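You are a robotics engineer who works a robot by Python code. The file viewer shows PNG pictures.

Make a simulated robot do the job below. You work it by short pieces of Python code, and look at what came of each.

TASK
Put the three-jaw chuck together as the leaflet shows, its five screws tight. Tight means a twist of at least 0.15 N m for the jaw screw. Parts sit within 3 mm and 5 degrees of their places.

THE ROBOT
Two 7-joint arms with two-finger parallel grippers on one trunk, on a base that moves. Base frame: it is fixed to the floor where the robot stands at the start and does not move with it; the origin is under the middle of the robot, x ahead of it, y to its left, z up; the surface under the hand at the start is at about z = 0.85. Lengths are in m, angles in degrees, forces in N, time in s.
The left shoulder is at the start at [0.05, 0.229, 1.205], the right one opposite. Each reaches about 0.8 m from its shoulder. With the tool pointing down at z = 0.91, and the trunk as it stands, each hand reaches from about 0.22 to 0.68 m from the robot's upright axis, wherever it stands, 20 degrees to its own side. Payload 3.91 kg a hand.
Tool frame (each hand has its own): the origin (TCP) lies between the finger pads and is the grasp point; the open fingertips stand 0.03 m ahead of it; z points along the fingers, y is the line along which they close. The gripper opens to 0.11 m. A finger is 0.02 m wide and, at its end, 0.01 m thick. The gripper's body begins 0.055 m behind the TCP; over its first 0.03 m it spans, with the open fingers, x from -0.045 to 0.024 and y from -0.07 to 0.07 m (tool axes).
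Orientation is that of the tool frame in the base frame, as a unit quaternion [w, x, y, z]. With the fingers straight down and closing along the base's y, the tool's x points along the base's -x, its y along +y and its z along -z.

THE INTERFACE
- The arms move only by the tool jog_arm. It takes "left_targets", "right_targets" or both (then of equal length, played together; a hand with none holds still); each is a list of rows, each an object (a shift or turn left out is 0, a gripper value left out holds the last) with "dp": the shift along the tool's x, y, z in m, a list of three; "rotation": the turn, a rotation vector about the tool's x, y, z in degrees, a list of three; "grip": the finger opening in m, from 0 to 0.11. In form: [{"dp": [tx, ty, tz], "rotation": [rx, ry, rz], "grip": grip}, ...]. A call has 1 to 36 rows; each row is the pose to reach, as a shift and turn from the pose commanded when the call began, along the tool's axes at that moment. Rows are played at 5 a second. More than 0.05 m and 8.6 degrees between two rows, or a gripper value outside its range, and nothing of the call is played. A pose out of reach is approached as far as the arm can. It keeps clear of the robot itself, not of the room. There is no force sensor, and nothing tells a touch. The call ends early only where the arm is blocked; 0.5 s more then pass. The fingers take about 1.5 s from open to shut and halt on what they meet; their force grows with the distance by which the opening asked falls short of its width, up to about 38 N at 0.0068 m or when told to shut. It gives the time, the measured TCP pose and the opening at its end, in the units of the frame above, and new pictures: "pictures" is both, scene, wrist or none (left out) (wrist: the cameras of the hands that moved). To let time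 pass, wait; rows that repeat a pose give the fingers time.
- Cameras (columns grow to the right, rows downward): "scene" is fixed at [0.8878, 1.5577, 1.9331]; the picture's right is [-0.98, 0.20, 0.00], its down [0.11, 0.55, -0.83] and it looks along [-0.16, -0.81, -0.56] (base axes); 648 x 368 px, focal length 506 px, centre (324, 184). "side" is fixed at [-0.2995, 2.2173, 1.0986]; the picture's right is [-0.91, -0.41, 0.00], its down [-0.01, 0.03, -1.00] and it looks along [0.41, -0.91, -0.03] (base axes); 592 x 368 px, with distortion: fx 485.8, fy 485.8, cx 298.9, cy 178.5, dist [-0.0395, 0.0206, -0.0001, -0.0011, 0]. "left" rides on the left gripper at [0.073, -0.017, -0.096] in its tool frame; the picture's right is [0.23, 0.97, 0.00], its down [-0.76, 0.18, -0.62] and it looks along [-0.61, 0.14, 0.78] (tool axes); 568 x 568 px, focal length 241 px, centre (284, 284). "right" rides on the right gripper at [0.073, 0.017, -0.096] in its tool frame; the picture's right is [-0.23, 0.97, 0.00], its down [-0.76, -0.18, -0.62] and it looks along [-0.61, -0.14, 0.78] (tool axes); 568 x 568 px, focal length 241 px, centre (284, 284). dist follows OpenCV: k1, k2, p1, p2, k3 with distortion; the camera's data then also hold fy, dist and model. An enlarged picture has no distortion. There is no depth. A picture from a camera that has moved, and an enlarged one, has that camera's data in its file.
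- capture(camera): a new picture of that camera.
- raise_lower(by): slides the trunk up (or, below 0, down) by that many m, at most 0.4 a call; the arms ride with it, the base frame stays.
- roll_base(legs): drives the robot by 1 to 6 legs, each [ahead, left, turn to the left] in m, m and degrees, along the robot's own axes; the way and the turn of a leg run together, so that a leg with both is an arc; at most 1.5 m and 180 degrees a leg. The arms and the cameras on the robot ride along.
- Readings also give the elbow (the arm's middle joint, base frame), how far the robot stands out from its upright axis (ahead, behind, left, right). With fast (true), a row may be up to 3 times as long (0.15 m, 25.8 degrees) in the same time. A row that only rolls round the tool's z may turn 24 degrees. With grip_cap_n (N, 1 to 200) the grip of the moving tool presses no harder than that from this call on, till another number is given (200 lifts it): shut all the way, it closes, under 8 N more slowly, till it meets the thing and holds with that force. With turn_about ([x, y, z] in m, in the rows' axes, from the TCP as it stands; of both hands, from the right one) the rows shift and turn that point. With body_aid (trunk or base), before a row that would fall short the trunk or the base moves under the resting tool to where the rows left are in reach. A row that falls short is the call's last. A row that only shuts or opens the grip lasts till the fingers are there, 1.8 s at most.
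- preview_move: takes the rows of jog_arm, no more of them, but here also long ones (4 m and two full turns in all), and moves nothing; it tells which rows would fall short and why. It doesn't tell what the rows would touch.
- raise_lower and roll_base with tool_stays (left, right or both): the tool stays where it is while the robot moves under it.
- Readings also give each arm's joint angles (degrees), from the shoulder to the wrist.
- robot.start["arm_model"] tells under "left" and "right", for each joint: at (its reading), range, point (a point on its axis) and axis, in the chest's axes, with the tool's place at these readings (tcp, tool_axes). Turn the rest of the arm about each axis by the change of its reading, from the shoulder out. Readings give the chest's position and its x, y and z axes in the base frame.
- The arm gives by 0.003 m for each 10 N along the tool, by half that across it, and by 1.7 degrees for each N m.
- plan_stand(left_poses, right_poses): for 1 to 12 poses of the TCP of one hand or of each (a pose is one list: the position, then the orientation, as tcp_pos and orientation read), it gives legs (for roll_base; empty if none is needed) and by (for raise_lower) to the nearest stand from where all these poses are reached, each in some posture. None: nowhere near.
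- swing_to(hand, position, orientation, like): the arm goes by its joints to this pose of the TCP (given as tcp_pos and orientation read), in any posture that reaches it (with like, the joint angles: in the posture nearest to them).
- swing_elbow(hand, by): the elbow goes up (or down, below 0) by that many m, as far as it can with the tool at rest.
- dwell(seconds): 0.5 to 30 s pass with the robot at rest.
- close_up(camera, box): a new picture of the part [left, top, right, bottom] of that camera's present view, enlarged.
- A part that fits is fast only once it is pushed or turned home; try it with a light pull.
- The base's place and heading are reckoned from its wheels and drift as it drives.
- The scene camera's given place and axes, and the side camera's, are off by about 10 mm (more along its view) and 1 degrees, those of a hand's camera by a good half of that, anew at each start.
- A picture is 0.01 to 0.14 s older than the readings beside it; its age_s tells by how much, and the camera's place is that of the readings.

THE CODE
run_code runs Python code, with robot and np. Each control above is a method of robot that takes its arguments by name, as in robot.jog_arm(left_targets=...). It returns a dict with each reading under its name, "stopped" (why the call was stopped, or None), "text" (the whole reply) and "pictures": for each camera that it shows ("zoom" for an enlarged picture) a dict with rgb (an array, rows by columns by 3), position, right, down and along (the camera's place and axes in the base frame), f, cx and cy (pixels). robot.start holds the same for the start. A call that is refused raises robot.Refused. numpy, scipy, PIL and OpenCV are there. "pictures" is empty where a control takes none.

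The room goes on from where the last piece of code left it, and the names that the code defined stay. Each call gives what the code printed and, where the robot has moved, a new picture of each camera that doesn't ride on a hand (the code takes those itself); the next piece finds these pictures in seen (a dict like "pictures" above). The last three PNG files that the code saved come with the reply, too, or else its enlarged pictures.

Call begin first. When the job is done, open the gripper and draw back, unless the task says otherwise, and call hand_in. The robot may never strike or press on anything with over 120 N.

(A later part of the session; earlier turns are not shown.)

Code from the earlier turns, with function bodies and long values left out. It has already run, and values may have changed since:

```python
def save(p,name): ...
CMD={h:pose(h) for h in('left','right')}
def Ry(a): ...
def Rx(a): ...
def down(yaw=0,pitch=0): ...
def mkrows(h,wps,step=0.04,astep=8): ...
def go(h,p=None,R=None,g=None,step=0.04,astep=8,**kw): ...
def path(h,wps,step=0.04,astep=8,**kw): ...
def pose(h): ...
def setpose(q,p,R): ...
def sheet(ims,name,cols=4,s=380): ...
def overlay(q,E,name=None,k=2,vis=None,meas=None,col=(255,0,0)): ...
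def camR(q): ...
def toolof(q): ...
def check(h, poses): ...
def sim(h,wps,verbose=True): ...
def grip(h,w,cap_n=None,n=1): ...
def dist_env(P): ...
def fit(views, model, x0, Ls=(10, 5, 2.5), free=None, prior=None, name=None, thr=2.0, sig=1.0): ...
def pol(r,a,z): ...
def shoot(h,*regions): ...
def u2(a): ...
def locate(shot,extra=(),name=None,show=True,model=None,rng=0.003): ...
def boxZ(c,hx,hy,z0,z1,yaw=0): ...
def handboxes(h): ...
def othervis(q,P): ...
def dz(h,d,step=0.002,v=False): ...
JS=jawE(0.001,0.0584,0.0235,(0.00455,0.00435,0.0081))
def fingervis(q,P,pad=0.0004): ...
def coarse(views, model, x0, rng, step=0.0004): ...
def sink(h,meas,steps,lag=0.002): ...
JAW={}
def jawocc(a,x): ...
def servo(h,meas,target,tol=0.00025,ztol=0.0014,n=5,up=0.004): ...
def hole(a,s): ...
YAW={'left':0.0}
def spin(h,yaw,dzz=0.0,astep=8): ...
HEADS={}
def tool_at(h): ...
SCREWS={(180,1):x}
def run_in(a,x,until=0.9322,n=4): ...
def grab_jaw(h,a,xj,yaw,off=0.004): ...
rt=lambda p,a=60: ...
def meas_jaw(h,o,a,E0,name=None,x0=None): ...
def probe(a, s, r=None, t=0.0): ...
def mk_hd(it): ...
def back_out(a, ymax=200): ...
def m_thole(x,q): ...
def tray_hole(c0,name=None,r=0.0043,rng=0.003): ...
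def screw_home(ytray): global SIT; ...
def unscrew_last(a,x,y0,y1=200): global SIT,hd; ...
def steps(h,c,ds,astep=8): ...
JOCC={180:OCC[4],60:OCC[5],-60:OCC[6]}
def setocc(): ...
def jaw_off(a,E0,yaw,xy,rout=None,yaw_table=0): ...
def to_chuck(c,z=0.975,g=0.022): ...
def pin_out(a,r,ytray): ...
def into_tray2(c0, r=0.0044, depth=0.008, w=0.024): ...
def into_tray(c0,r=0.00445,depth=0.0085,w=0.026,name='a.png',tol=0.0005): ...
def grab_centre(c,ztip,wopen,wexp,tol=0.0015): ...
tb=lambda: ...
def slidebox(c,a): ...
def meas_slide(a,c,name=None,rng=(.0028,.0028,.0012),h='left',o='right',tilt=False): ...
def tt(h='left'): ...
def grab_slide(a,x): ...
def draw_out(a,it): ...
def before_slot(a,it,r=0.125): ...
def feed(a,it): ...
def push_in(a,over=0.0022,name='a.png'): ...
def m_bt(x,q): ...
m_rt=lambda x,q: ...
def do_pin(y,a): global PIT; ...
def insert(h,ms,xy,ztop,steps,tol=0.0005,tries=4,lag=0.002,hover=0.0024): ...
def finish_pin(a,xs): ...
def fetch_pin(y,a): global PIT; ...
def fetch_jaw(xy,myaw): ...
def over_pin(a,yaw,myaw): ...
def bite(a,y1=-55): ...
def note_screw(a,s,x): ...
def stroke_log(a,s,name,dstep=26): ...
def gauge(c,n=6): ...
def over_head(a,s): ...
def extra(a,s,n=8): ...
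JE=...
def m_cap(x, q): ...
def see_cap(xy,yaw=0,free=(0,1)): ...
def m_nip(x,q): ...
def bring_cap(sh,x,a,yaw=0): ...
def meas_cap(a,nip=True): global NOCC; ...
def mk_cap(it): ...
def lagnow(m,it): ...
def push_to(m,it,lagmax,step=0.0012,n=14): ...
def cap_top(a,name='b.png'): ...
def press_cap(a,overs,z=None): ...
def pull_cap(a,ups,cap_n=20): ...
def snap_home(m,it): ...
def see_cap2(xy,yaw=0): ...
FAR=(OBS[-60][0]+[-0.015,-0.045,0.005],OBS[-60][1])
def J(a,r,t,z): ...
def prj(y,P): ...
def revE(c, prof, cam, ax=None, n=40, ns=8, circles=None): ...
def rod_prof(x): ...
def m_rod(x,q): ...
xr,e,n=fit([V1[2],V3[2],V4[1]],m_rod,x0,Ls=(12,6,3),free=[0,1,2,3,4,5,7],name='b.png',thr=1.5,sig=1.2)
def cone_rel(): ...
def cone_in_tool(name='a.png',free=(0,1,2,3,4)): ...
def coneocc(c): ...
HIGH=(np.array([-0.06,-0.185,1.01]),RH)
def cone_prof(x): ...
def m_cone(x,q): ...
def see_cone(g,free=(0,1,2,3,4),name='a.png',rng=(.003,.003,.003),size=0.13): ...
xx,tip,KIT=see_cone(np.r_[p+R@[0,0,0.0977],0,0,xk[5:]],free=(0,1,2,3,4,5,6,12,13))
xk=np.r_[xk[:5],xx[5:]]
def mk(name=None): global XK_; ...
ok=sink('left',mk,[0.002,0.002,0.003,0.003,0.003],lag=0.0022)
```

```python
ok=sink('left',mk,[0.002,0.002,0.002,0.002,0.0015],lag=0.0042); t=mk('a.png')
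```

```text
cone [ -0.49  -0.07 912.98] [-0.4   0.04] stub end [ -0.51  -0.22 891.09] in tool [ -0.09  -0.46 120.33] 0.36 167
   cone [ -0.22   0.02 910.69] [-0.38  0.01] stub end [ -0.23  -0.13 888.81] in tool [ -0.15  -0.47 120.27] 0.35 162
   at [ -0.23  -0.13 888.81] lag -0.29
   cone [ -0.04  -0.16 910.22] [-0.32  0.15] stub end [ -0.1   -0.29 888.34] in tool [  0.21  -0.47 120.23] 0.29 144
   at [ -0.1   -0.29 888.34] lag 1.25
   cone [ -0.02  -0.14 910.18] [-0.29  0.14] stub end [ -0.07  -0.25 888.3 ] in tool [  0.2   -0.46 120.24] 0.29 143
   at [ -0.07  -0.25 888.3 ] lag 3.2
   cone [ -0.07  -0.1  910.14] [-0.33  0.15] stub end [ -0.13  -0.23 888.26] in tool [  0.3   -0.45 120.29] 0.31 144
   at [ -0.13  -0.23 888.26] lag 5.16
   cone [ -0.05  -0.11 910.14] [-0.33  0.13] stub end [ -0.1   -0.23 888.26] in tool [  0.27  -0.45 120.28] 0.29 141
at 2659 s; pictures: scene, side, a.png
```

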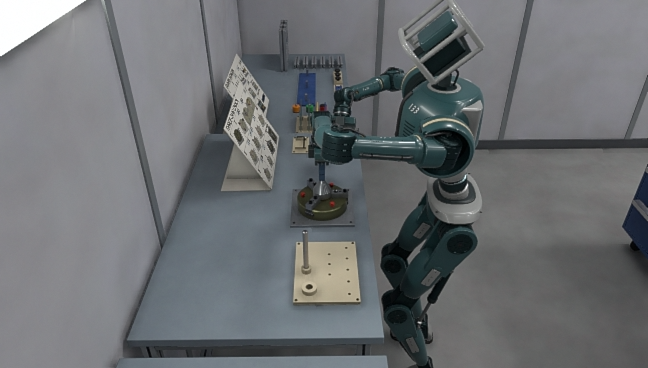

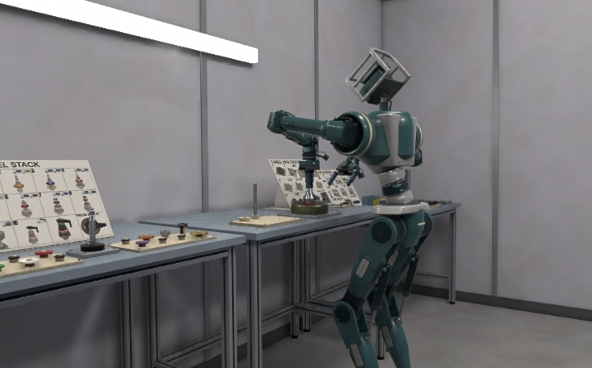

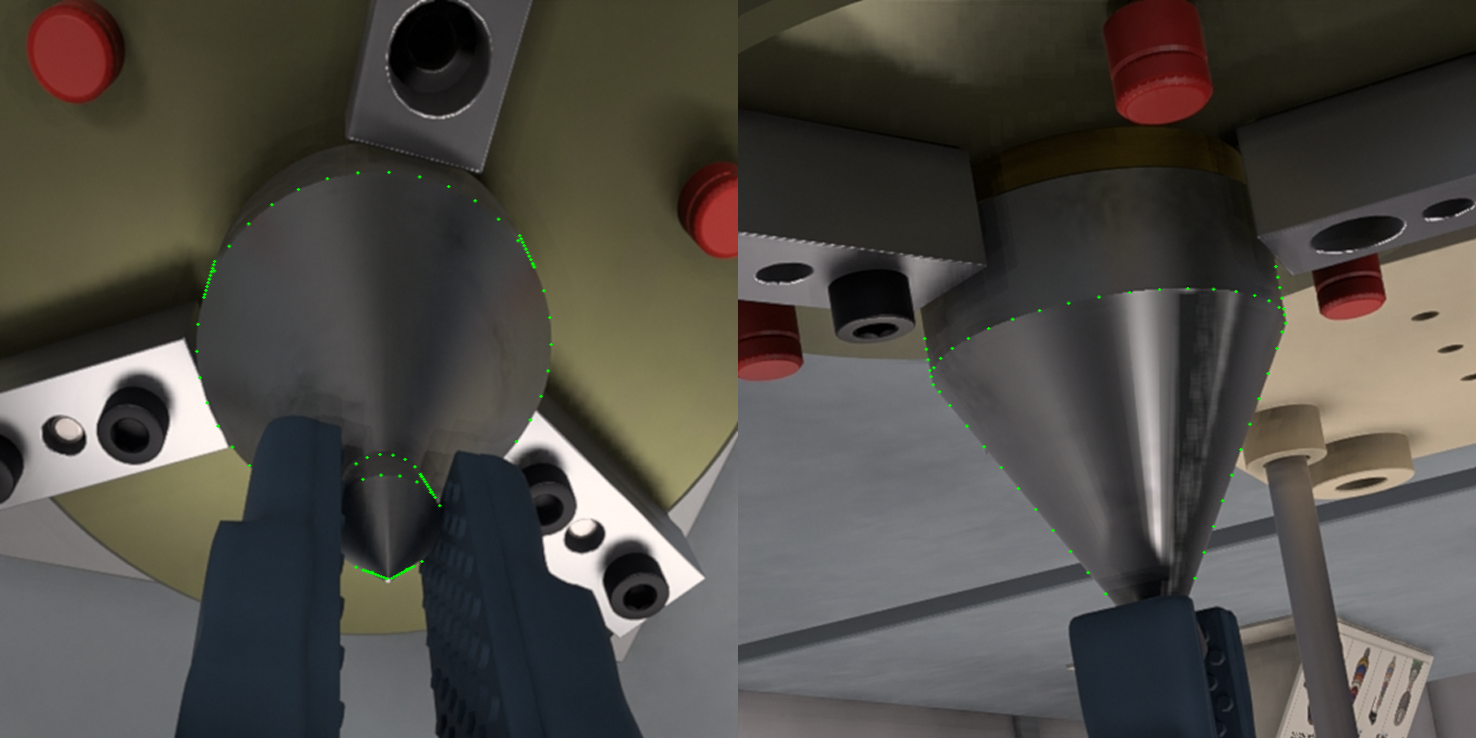

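```python
dz('left',0.005,0.002); t=mk(); print(np.round((pose('left')[0]-CMD['left'][0])*1000,2))
for k in range(2):
    dz('left',0.001); t=mk(); print(np.round((pose('left')[0]-CMD['left'][0])*1000,2))
```

```text
cone [ -0.49  -0.06 910.14] [-0.31  0.11] stub end [ -0.53  -0.17 888.25] in tool [  0.22  -0.44 120.31] 0.28 143
[ 0.17 -1.72 -0.23]
   cone [ -0.5   -0.04 910.16] [-0.33  0.11] stub end [ -0.54  -0.17 888.28] in tool [  0.23  -0.44 120.29] 0.3 142
[ 0.27 -1.7  -1.23]
   cone [ -0.55   0.27 912.12] [-0.36 -0.07] stub end [ -0.52   0.14 890.24] in tool [ -0.09  -0.45 120.27] 0.32 162
[0.21 0.13 0.07]
at 2661 s; pictures: scene, side, 7555_zoom.png, 7557_zoom.png, 7558_zoom.png
```

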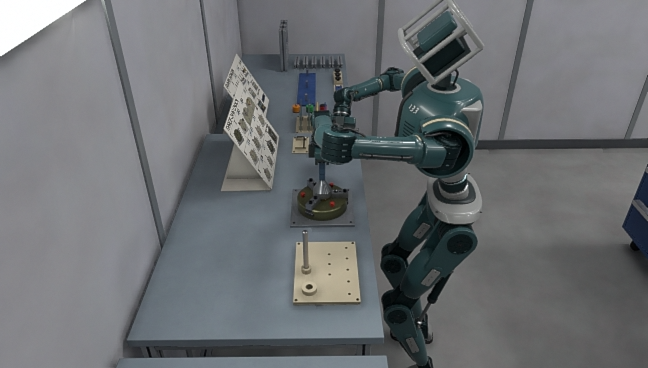

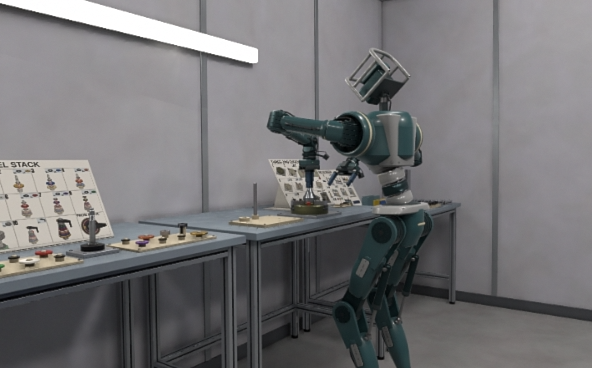

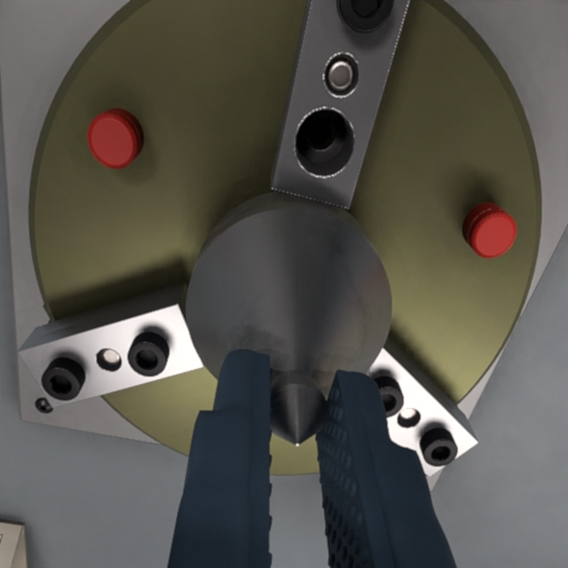

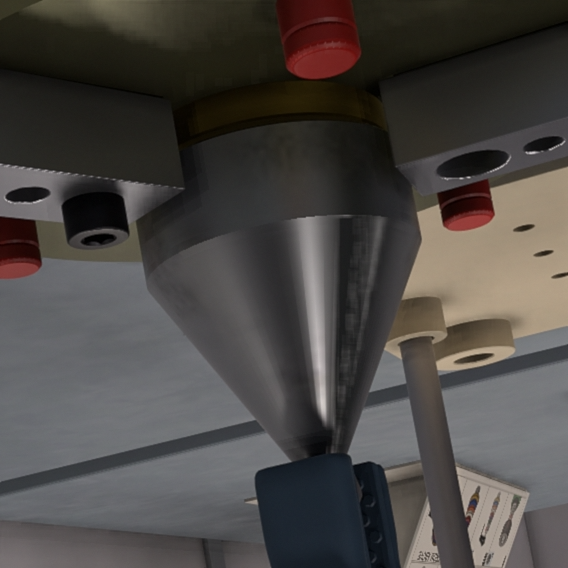

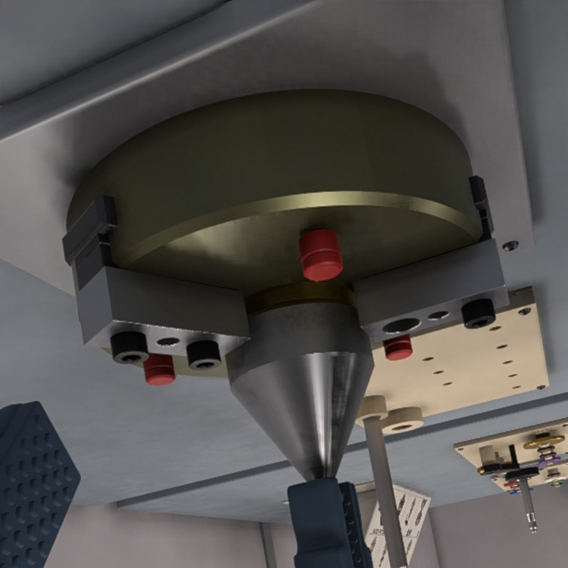

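```python
dz('left',-0.0035,0.002); t=mk()
dz('left',-0.006,0.002); t=mk(); print(np.round((pose('left')[0]-CMD['left'][0])*1000,2))
dz('left',0.0058,0.002); grip('left',0.04,None,2); dz('left',0.03,0.006)
CONE,tip,_=see_cone(np.r_[0,0,0.9101,0,0,xk[5:]],name='a.png',rng=(.001,.001,.001))
```

```text
cone [ -0.38  -0.51 910.16] [-0.27  0.11] stub end [ -0.42  -0.61 888.28] in tool [  0.18  -0.4  120.29] 0.28 142
   cone [ -0.37  -0.55 910.2 ] [-0.22  0.03] stub end [ -0.39  -0.64 888.32] in tool [  0.47  -0.33 120.2 ] 0.25 141
[-0.18 -1.48  7.17]
left grip 0.0395
   cone [ -0.33  -0.52 910.19] [-0.05 -0.02] stub end [ -0.32  -0.54 888.31] in tool [  0.16   0.12 147.36] 0.29 202
at 2666 s; pictures: scene, side, a.png
```

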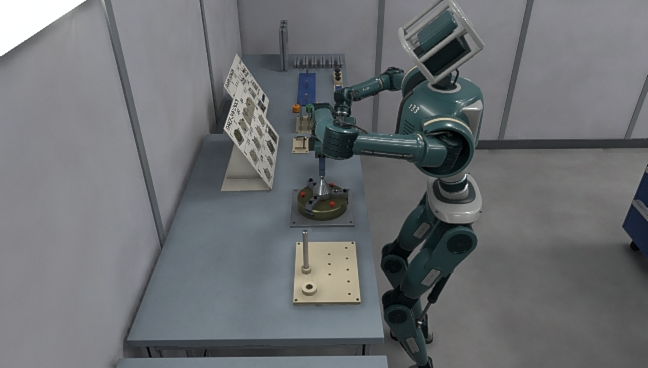

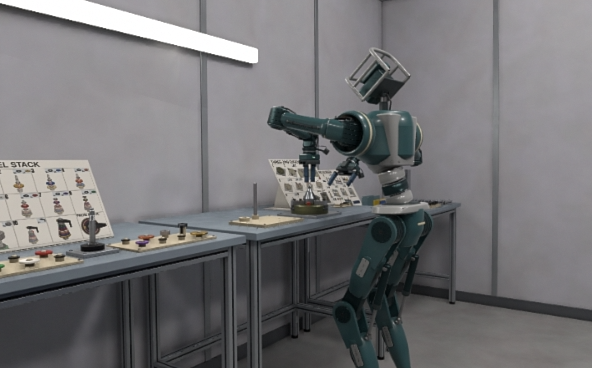

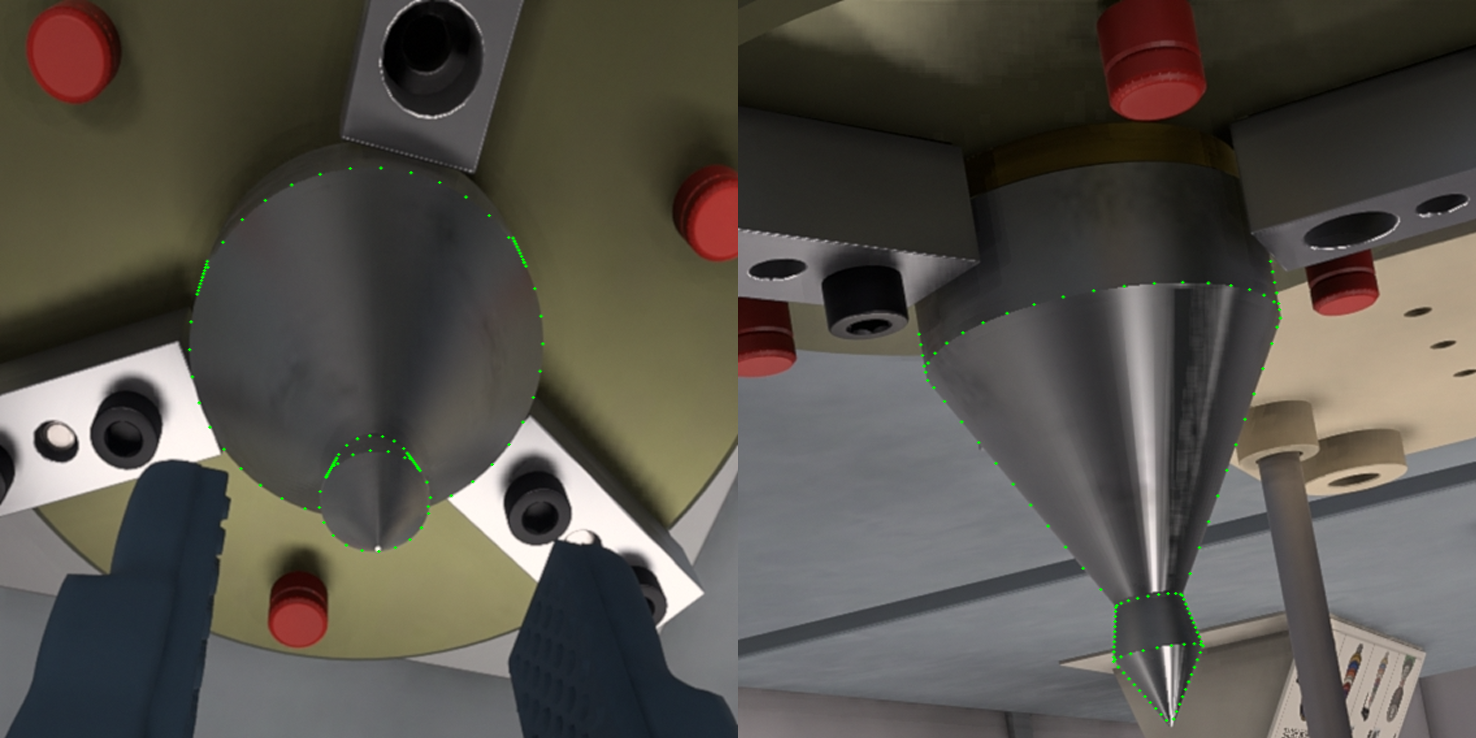

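```python
for i,b in enumerate(coneocc(CONE[:3])[:4]+[boxZ([0,0],.011,.011,.95,.999)]): HEADS[('cone',i)]=b
_de2=dist_env
def dist_env(P):
    D=_de2(P); D['cone']=np.hypot(np.maximum(np.hypot(P[:,0],P[:,1])-np.interp(P[:,2],[0.931,0.977,1.0],[0.032,0.008,0.008]),0),np.maximum(P[:,2]-1.0,0)); return D
go('right',*FAR,verbose=False)
go('left',[0,0,1.06],None,step=0.02,verbose=False)
a=-60; go('left',pol(0.108,a,1.06),None,step=0.025,verbose=False); spin('left',120,astep=15)
wp=[(pol(0.108,a,0.97),down(120),0.03)]; w=sim('left',wp); assert w[0]>0.015
path('left',wp,step=0.02,verbose=False)
xj=meas_jaw('left','right',-60,JE,'a.png')
```

```text
worst (0.06508887268254758, 'body', 'cone', array([ 0.054, -0.094,  0.97 ])) end j [ 102.   -1. -117.   76.  -70.   67.   15.] elbow [-0.0377  0.1713  1.2687]
   jaw -60 r,t,z [ 63.82  -0.57 922.66] -1.15 0.45 131
at 2673 s; pictures: scene, side, a.png
```

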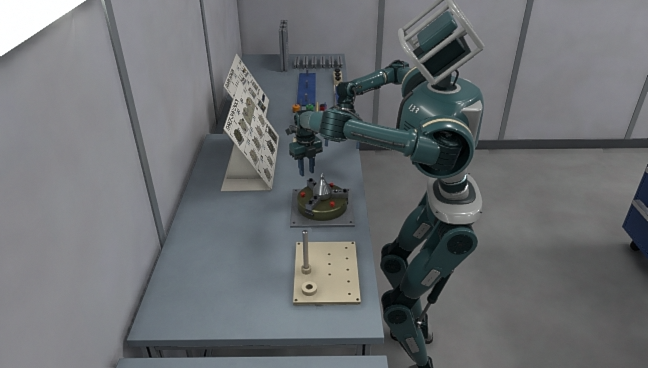

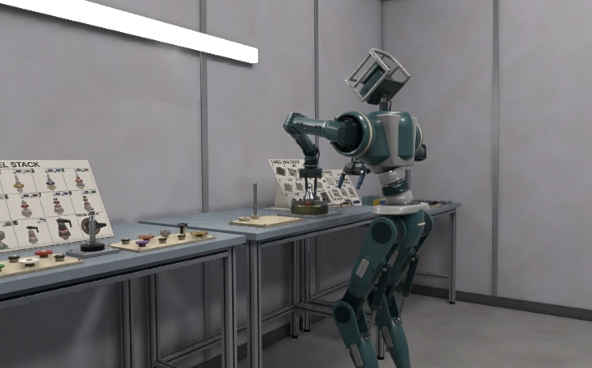

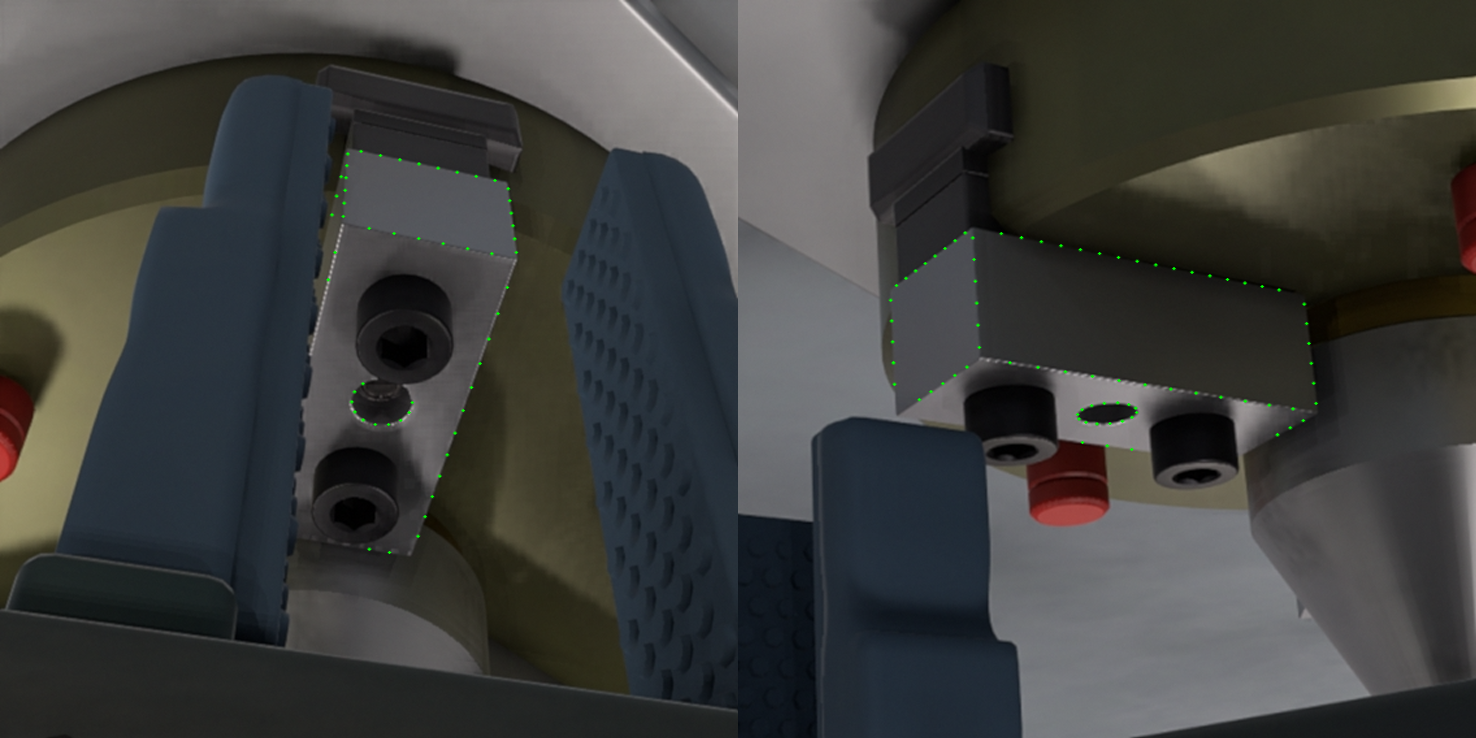

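```python
t=tool_at('left'); grip('left',0.0,None,2); a=-60
p=t(); go('left',CMD['left'][0]+pol(0.108,a,0.9075+0.0305)-p,None,step=0.006,verbose=False,chk=False); p=t(); print(rt(p,a))
go('left',CMD['left'][0]+pol(0.1035,a,0.9075+0.0305)-p,None,step=0.002,verbose=False,chk=False); p=t(); print(rt(p,a)); off=(p-CMD['left'][0])@u2(a)
for k in range(6):
    go('left',CMD['left'][0]-0.001*u2(a),None,step=0.001,verbose=False,chk=False); p=t(); l=(p-CMD['left'][0])@u2(a)-off; print(rt(p,a),round(l*1000,2))
    if l>0.0016: break
go('left',CMD['left'][0]+0.008*u2(a),None,step=0.003,verbose=False,chk=False); dz('left',0.033,0.01); grip('left',0.03,None,2)
xj=meas_jaw('left','right',-60,JE,'a.png')
```

```text
left grip 0.0
[108.82  -1.33 938.17]
[103.59   1.11 938.6 ]
[102.61   1.7  938.7 ] 0.03
[102.34   1.08 938.8 ] 0.75
[101.43   0.67 938.77] 0.84
[101.24   0.58 938.82] 1.65
left grip 0.0301
   jaw -60 r,t,z [ 62.72  -0.67 922.68] -1.17 0.41 130
at 2682 s; pictures: scene, side, a.png
```

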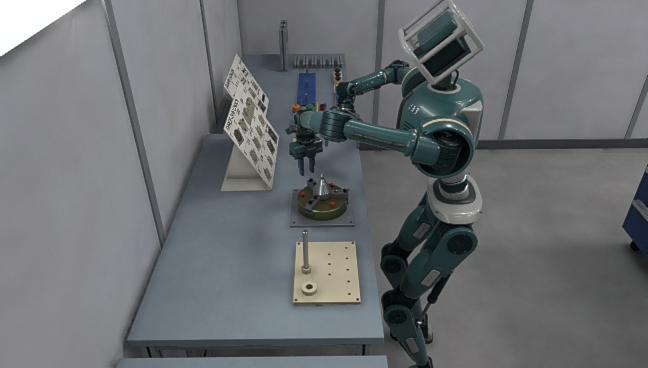

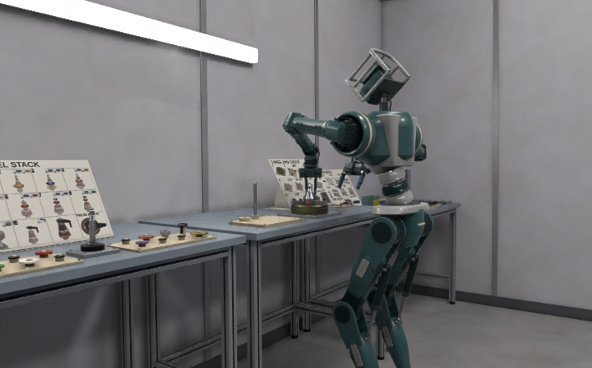

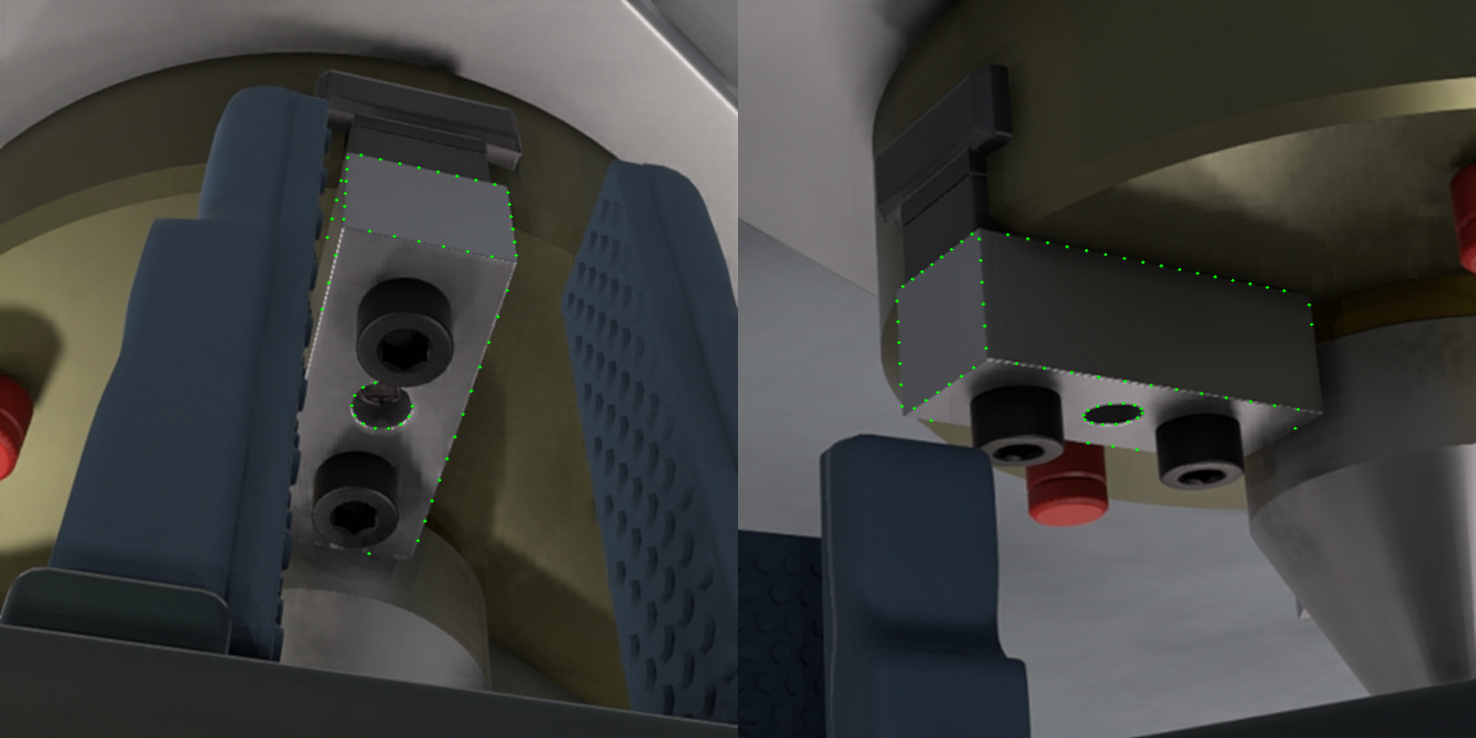

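```python
JOCC[-60]=jawocc(-60,JAW[-60]); setocc()
for s_ in (1,-1):
    x=SCREWS[(-60,s_)].copy(); x[:2]=pol(0.0629+0.016*s_,-60,0)[:2]; note_screw(-60,s_,x)
go('left',CMD['left'][0]*[1,1,0]+[0,0,1.08],None,step=0.02,verbose=False); spin('left',10,astep=15)
wp=[([0.05,0.2,1.09],down(10),0.04),([xr[0],xr[1],1.09],down(10)),([xr[0],xr[1],1.056],down(10))]
w=sim('left',wp); assert w[0]>0.015
path('left',wp,step=0.025,verbose=False)
go('right',*HIGH,verbose=False)
def rod_rel(name='a.png'):
    global XR_
    sh=shoot('left',(xr[:3]-[0,0,0.035],0.10))
    XR_,e,n=fit([sh[1]],m_rod,coarse([sh[1]],m_rod,xr,(.003,.003,0)),Ls=(8,4),free=[0,1,2,3,4],prior=np.r_[.003,.003,.001,.5,.5,1,1,1],name=name,thr=1.5,sig=1.2)
    print('   rod',np.round(XR_[:3]*1000,2),np.round(XR_[3:5],2),round(e,2),n); return toolof(sh[0])[0]-XR_[:3]
print(rod_rel())
```

```text
worst (0.090391684538604, 'body', 'rod', array([0.051, 0.336, 1.056])) end j [ 109.   71. -107.  103.  -84.   90. -134.] elbow [-0.2031  0.4964  1.2455]
   rod [  50.28  335.21 1016.74] [-0.13  0.19] 0.34 103
[ 0.0017 -0.0005  0.0382]
at 2691 s; pictures: scene, side, a.png
```

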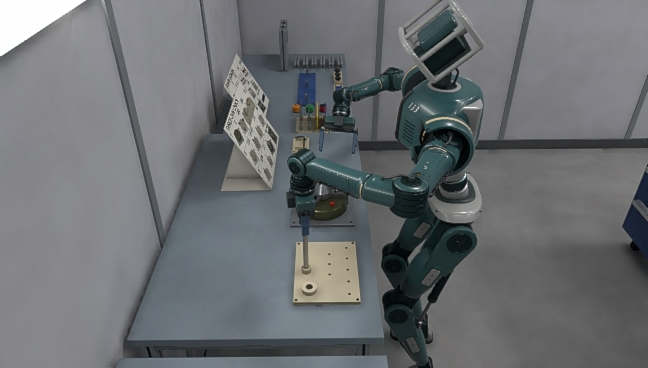

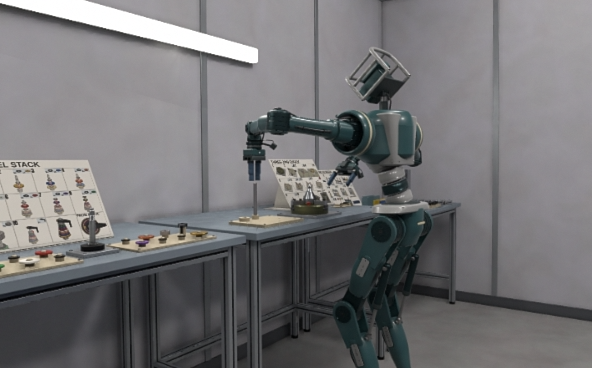

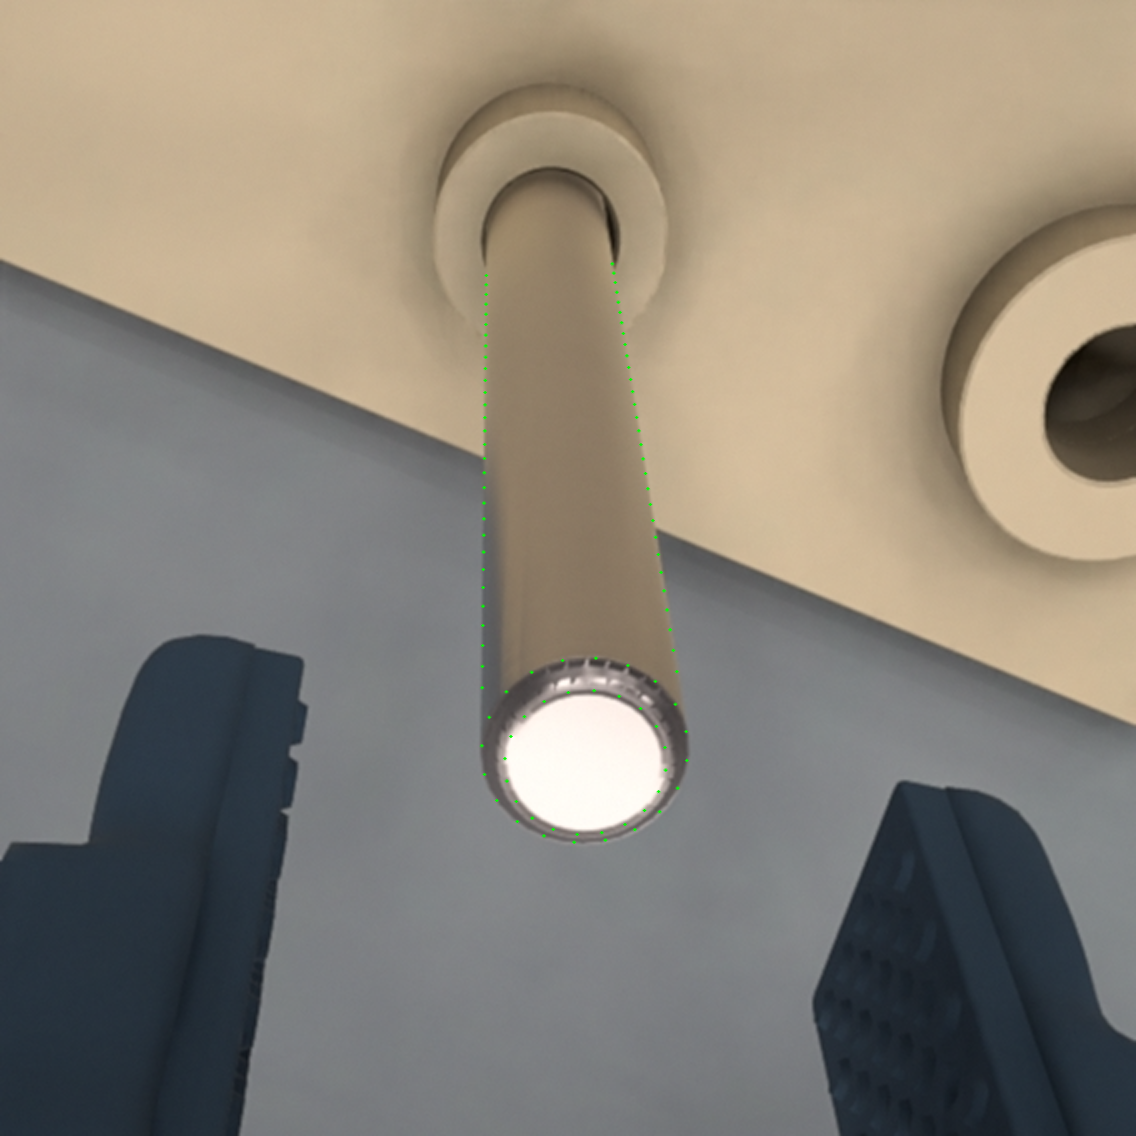

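```python
tgt=np.array([0,0,0.0025])
go('left',CMD['left'][0]+tgt+[0,0,0.004]-rod_rel(None),None,g=0.036,step=0.007,verbose=False)
print(servo('left',rod_rel,tgt,tol=0.0007,ztol=0.002,n=6,up=0.003))
w=grip('left',0,200,3); assert 0.0125<w<0.0165
for k in range(4):
    dz('left',0.012,0.003); print(np.round((pose('left')[0]-CMD['left'][0])*1000,1))
    assert (pose('left')[0]-CMD['left'][0])[2]>-0.004
p=pose('left')[0]; sh=shoot('left',(p-[0,0,0.08],0.15)); save(sh[1],'b.png')
```

```text
rod [  50.32  335.22 1016.67] [-0.13  0.22] 0.33 102
   rod [  51.17  335.55 1016.47] [-0.25  0.41] 0.47 105
   off mm [-0.36 -0.32  4.52]
   rod [  49.9   334.69 1016.58] [-0.14  0.16] 0.31 105
   off mm [-0.18 -0.19  0.74]
True
left grip 0.0151
[ 1.4 -1.3 -0.1]
[-0.4 -1.6 -1.9]
[ 1.7 -0.5 -1.7]
[ 1.4 -1.6 -0.1]
at 2699 s; pictures: scene, side, a.png, b.png
```

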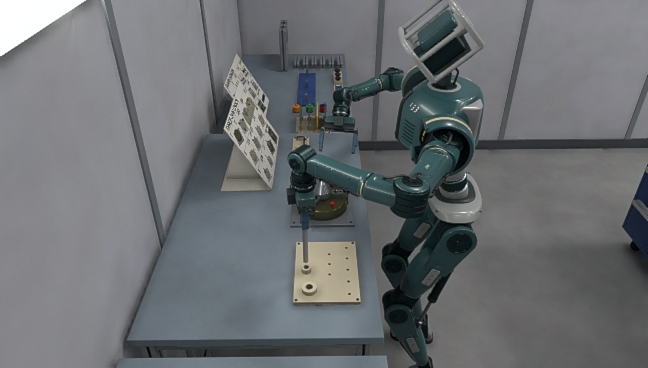

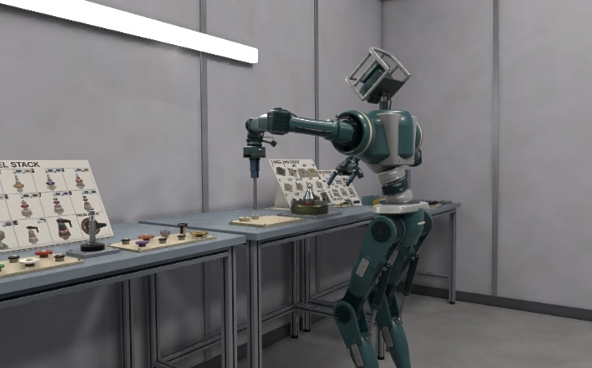

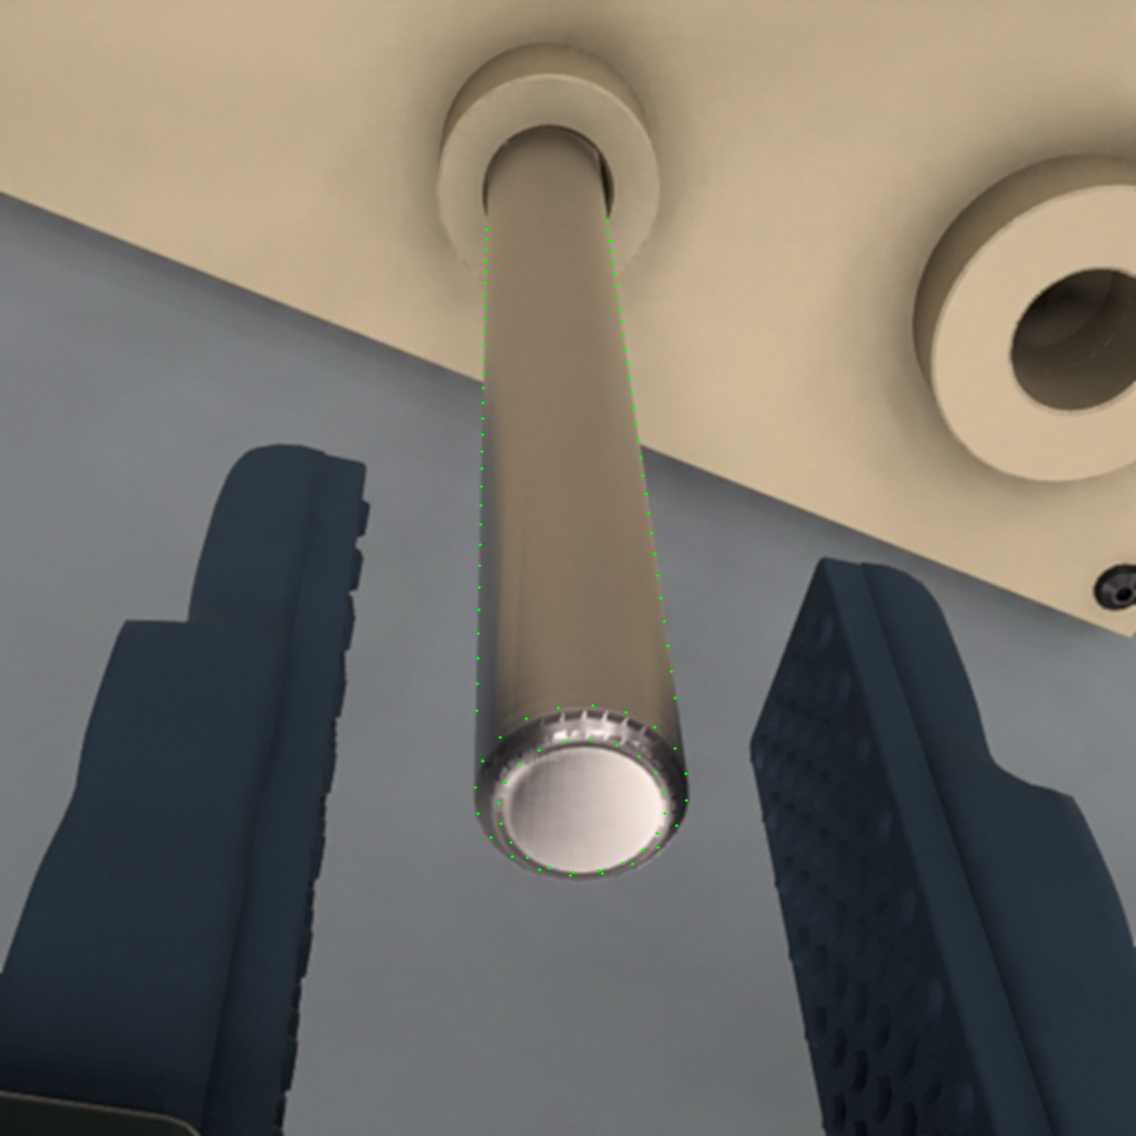

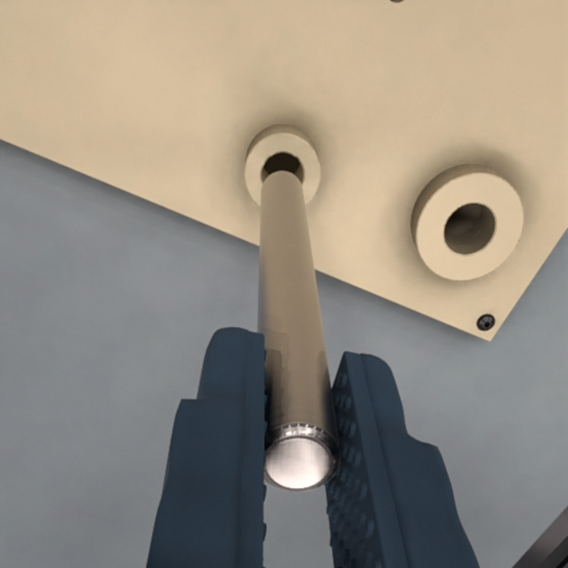

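```python
_de3=dist_env
def dist_env(P):
    D=_de3(P); D.pop('rod',None); return D
p=CMD['left'][0]; HC=hole(180,-1); print(HC)
wp=[([p[0],p[1],1.12],down(10)),([-0.03,0.2,1.12],down(5)),([-0.055,0.08,1.12],down(0)),([-0.052,0,1.12],down(0))]
w=sim('left',wp); print(check('left',mkrows('left',wp,0.02,8)))
print([j['range'] for j in robot.start['arm_model']['left']['joints']] if 'joints' in robot.start['arm_model']['left'] else robot.start['arm_model']['left'])
```

```text
[-0.047  -0.0008  0.9226]
worst (0.1740715678865511, 'body', 'cone', array([-0.053,  0.027,  1.12 ])) end j [112.  23. -95. 112. -70.  86. -88.] elbow [-0.0602  0.3002  1.3253]
every row is in reach
{'at': [102.91, 46.68, -70.45, 125.81, -64.88, 107.33, -95.34], 'range': [[-66.0, 170.0], [-23.0, 147.0], [-147.0, 147.0], [2.0, 144.0], [-164.0, 164.0], [-115.0, 115.0], [-172.0, 172.0]], 'point': [[0.05, 0.1646, 0.0], [0.05, 0.229, 0.0], [0.1122, 0.2967, 0.0143], [0.2692, 0.4416, 0.0571], [0.2956, 0.3547, 0.0939], [0.314, 0.1609, 0.1549], [0.314, 0.1608, 0.0999]], 'axis': [[0.0, -1.0, 0.0], [-0.2234, 0.0, 0.9747], [-0.6687, -0.7276, -0.1533], [0.4479, -0.2296, -0.8641], [-0.0901, 0.95, -0.2991], [0.9955, 0.0943, -0.0003], [0.0001, 0.0013, 1.0]], 'slides': [False, False, False, False, False, False, False], 'tcp': [0.314, 0.1606, -0.0351], 'tool_axes': [[-1.0, -0.0012, 0.0001], [-0.0012, 1.0, -0.0013], [-0.0001, -0.0013, -1.0]]}
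at 2699 s; pictures: scene, side
```

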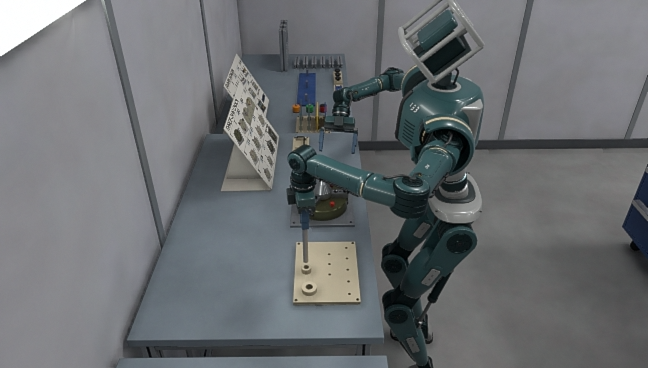

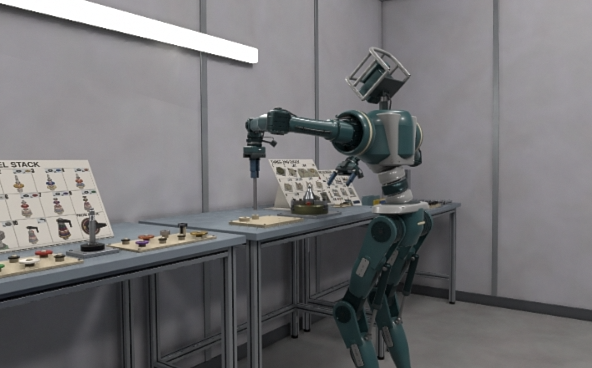

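```python
path('left',wp,step=0.015,verbose=False); YAW['left']=0
def m_rodb(x,q):
    r,L,ch=x[5:8]; E,V=revE(x[:3],[(r-ch,0),(r,ch),(r,L-ch),(r-ch,L)],q['position'],Rx(x[3])@Ry(x[4]),ns=40,circles=(1,2,3),n=48)
    return E,V&othervis(q,E[:,:3])&(E[:,2]>0.9228)
def see_rod(g,free=(0,1,2,3,4),name='a.png',rng=(.003,.003,0)):
    occ=list(HEADS.values())+[boxZ(g,.009,.009,g[2],g[2]+0.17)]
    s1=shoot('left',(g[:3]+[0,0,0.075],0.16),(g[:3],0.07),([-0.02,0,0.902],0.2)); s2=shoot('right',(g[:3]+[0,0,0.05],0.14),(g[:3],0.07),([0,0,0.89],0.25))
    for s,o in((s1,'right'),(s2,'left')):
        locate([s[0],s[3]],extra=occ+handboxes(o),show=False)
        for k in(1,2): setpose(s[k],s[0]['position'],camR(s[0]))
    vs=[s1[1],s2[1],s1[2],s2[2]]
    g0=coarse(vs[2:],m_rodb,g,rng,0.0004)
    xx,e,n=fit(vs,m_rodb,g0,Ls=(8,4),free=list(free),prior=np.r_[.003,.003,.003,1,1,.001,.003,.0005],name=None,thr=1.5,sig=1.2)
    if name:
        sheet([overlay(q,m_rodb(xx,q)[0],k=1.3,vis=m_rodb(xx,q)[1]&fingervis(q,m_rodb(xx,q)[0][:,:3]),col=(0,255,0)) for q in vs],name,2,700)
    tp,tR=toolof(s1[0]); print('   rod end',np.round(xx[:3]*1000,2),np.round(xx[3:5],2),np.round(xx[5:]*1000,2),'in tool',np.round(tR.T@(xx[:3]-tp)*1000,2),round(e,2),n); return xx,tR.T@(xx[:3]-tp)
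p,R=pose('left'); g=np.r_[p+R@[0,0,0.169],0,0,0.0077,0.166,0.0016]
xb,RIT_=see_rod(g,free=(0,1,2,3,4,5,6),rng=(.003,.003,.006))
```

```text
rod end [-52.37  -1.17 952.81] [0.11 0.34] [  7.67 163.93   1.6 ] in tool [  0.14  -0.16 165.67] 0.29 399
at 2705 s; pictures: scene, side, a.png
```

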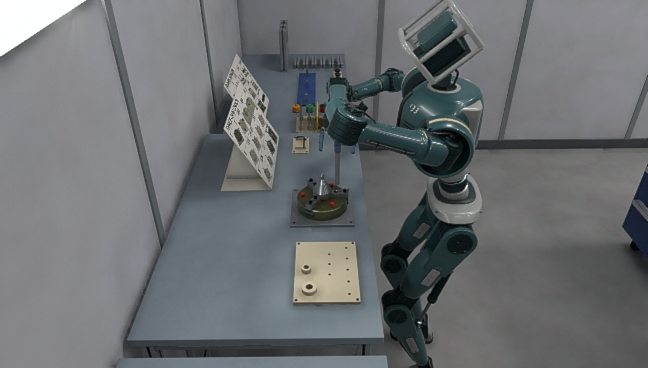

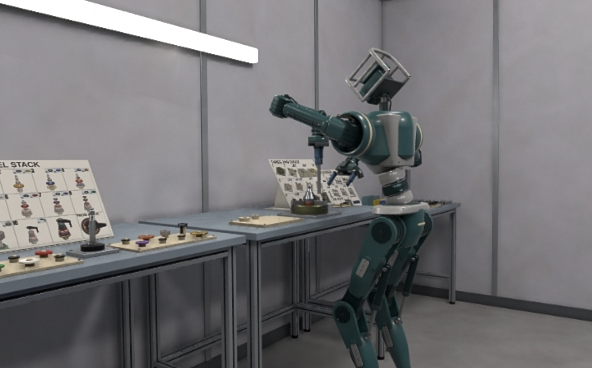

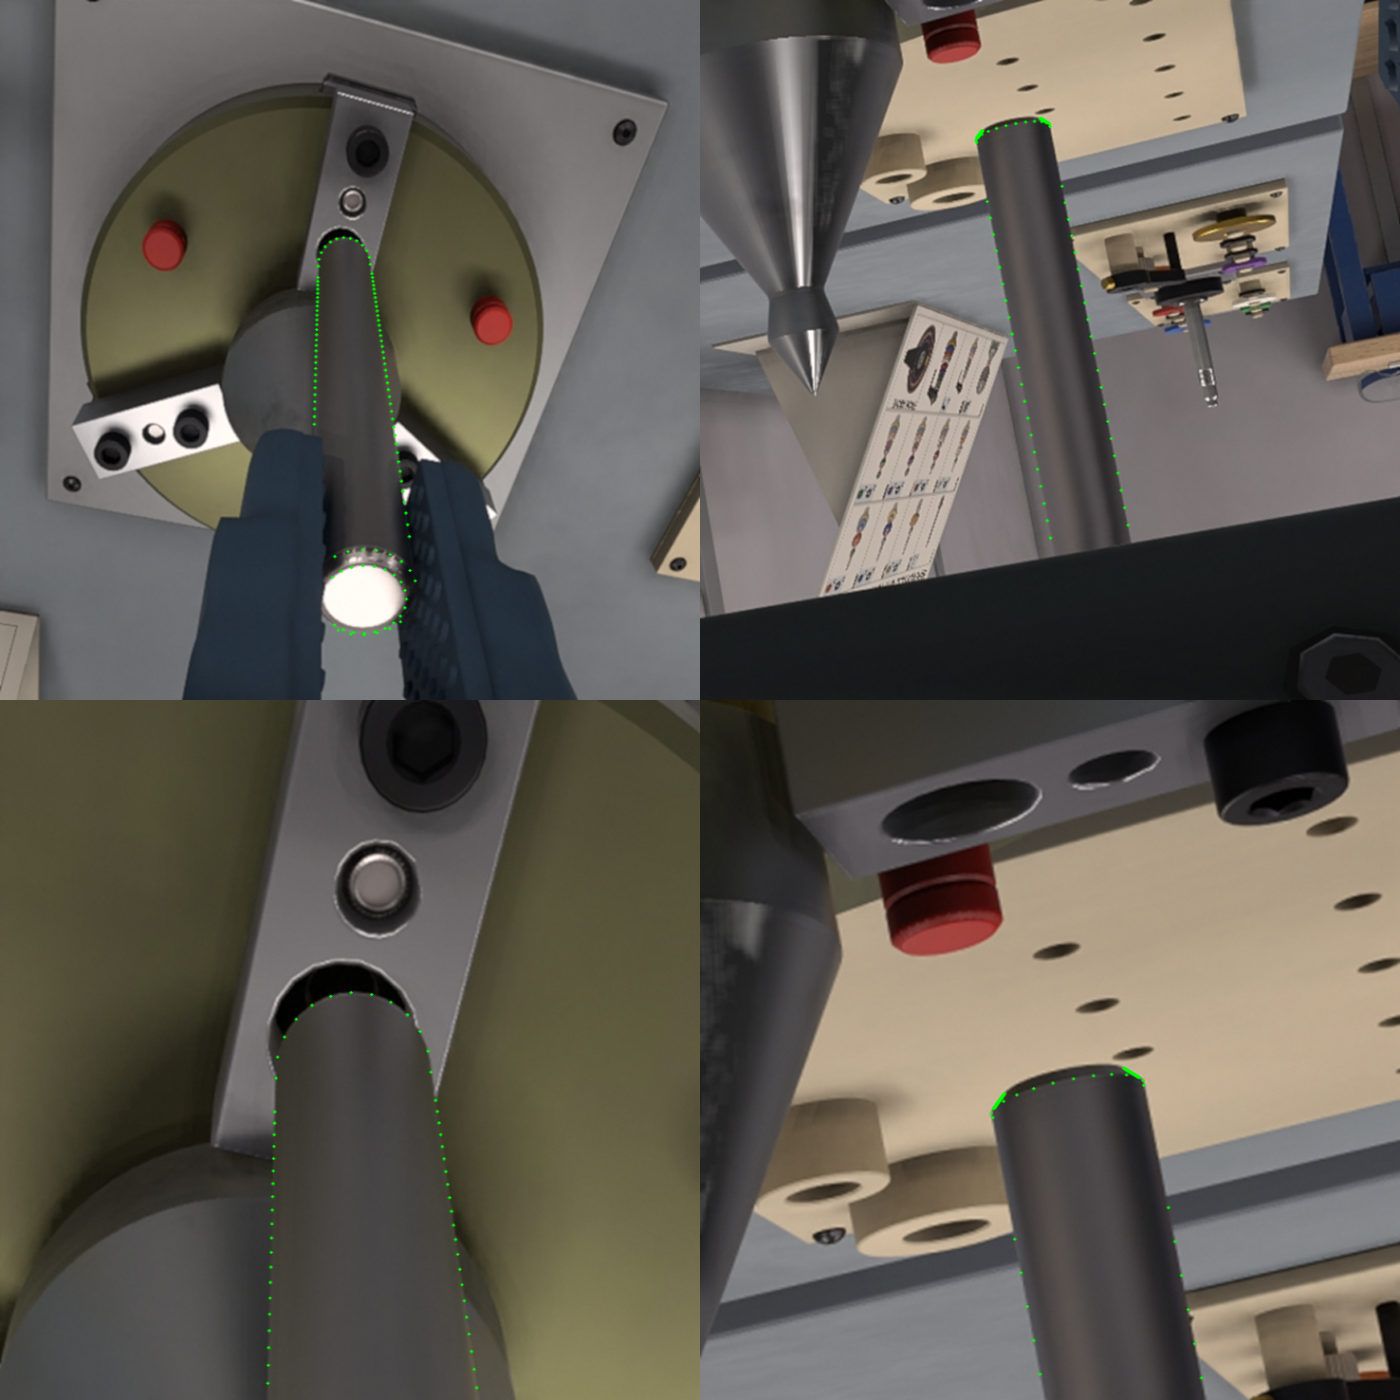

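```python
HEADS['rod']=boxZ(xb,.0085,.0085,xb[2],xb[2]+0.17)
xj=meas_jaw('left','right',180,JS,'b.png'); HEADS.pop('rod')
HC=hole(180,-1); print(np.round(HC*1000,2)); RD_=xb[5:].copy()
def mr(name=None):
    global XB_
    p,R=pose('left'); g=np.r_[p+R@RIT_+DOFF,0,0,RD_]
    XB_,it=see_rod(g,name=name,rng=(.002,.002,0)); return XB_[:3].copy()
DOFF=xb[:3]-(pose('left')[0]+pose('left')[1]@RIT_)
go('left',CMD['left'][0]+HC+[0,0,0.008]-xb[:3],None,step=0.006,verbose=False)
ok=servo('left',mr,HC+[0,0,0.0022],tol=0.0006,n=9,up=0.003); print(ok); t=mr('a.png')
```

```text
jaw 180 r,t,z [ 63.03   0.35 922.57] -0.82 0.56 163
[-47.03  -0.58 922.57]
   rod end [-46.06  -0.09 930.88] [0.26 0.19] [  7.67 163.93   1.6 ] in tool [  0.11  -0.1  165.74] 0.29 418
   off mm [0.97 0.48 6.12]
   rod end [-46.66   1.71 923.51] [0.05 0.28] [  7.67 163.93   1.6 ] in tool [ -0.26   2.65 166.77] 0.42 329
   off mm [ 0.37  2.29 -1.25]
   rod end [-46.43  -0.08 923.62] [0.2  0.33] [  7.67 163.93   1.6 ] in tool [ -0.25   2.77 166.76] 0.27 321
   off mm [ 0.6   0.5  -1.15]
   rod end [-46.28   0.68 923.39] [0.14 0.36] [  7.67 163.93   1.6 ] in tool [ -0.41   3.49 167.03] 0.32 326
   off mm [ 0.75  1.26 -1.37]
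   rod end [-47.47  -3.37 926.58] [0.35 0.23] [  7.67 163.93   1.6 ] in tool [  0.21  -0.09 165.76] 0.26 416
   off mm [-0.44 -2.79  1.82]
   rod end [-46.89  -1.3  925.1 ] [0.21 0.24] [  7.67 163.93   1.6 ] in tool [  0.21  -0.17 165.71] 0.29 423
   off mm [ 0.14 -0.72  0.33]
   rod end [-47.     3.17 924.36] [0.27 0.29] [  7.67 163.93   1.6 ] in tool [ -0.31   3.23 166.95] 0.17 328
   off mm [ 0.03  3.75 -0.41]
   rod end [-47.43  -4.64 924.66] [0.24 0.3 ] [  7.67 163.93   1.6 ] in tool [  0.21  -0.13 165.77] 0.31 407
   off mm [-0.4  -4.06 -0.11]
   rod end [-46.81  -0.22 925.  ] [-0.1  0.3] [  7.67 163.93   1.6 ] in tool [  0.06   0.44 165.89] 0.28 356
   off mm [0.22 0.36 0.23]
True
   rod end [-46.77   0.14 924.87] [0.08 0.3 ] [  7.67 163.93   1.6 ] in tool [  0.02   0.79 166.03] 0.28 353
at 2716 s; pictures: scene, side, b.png, a.png
```

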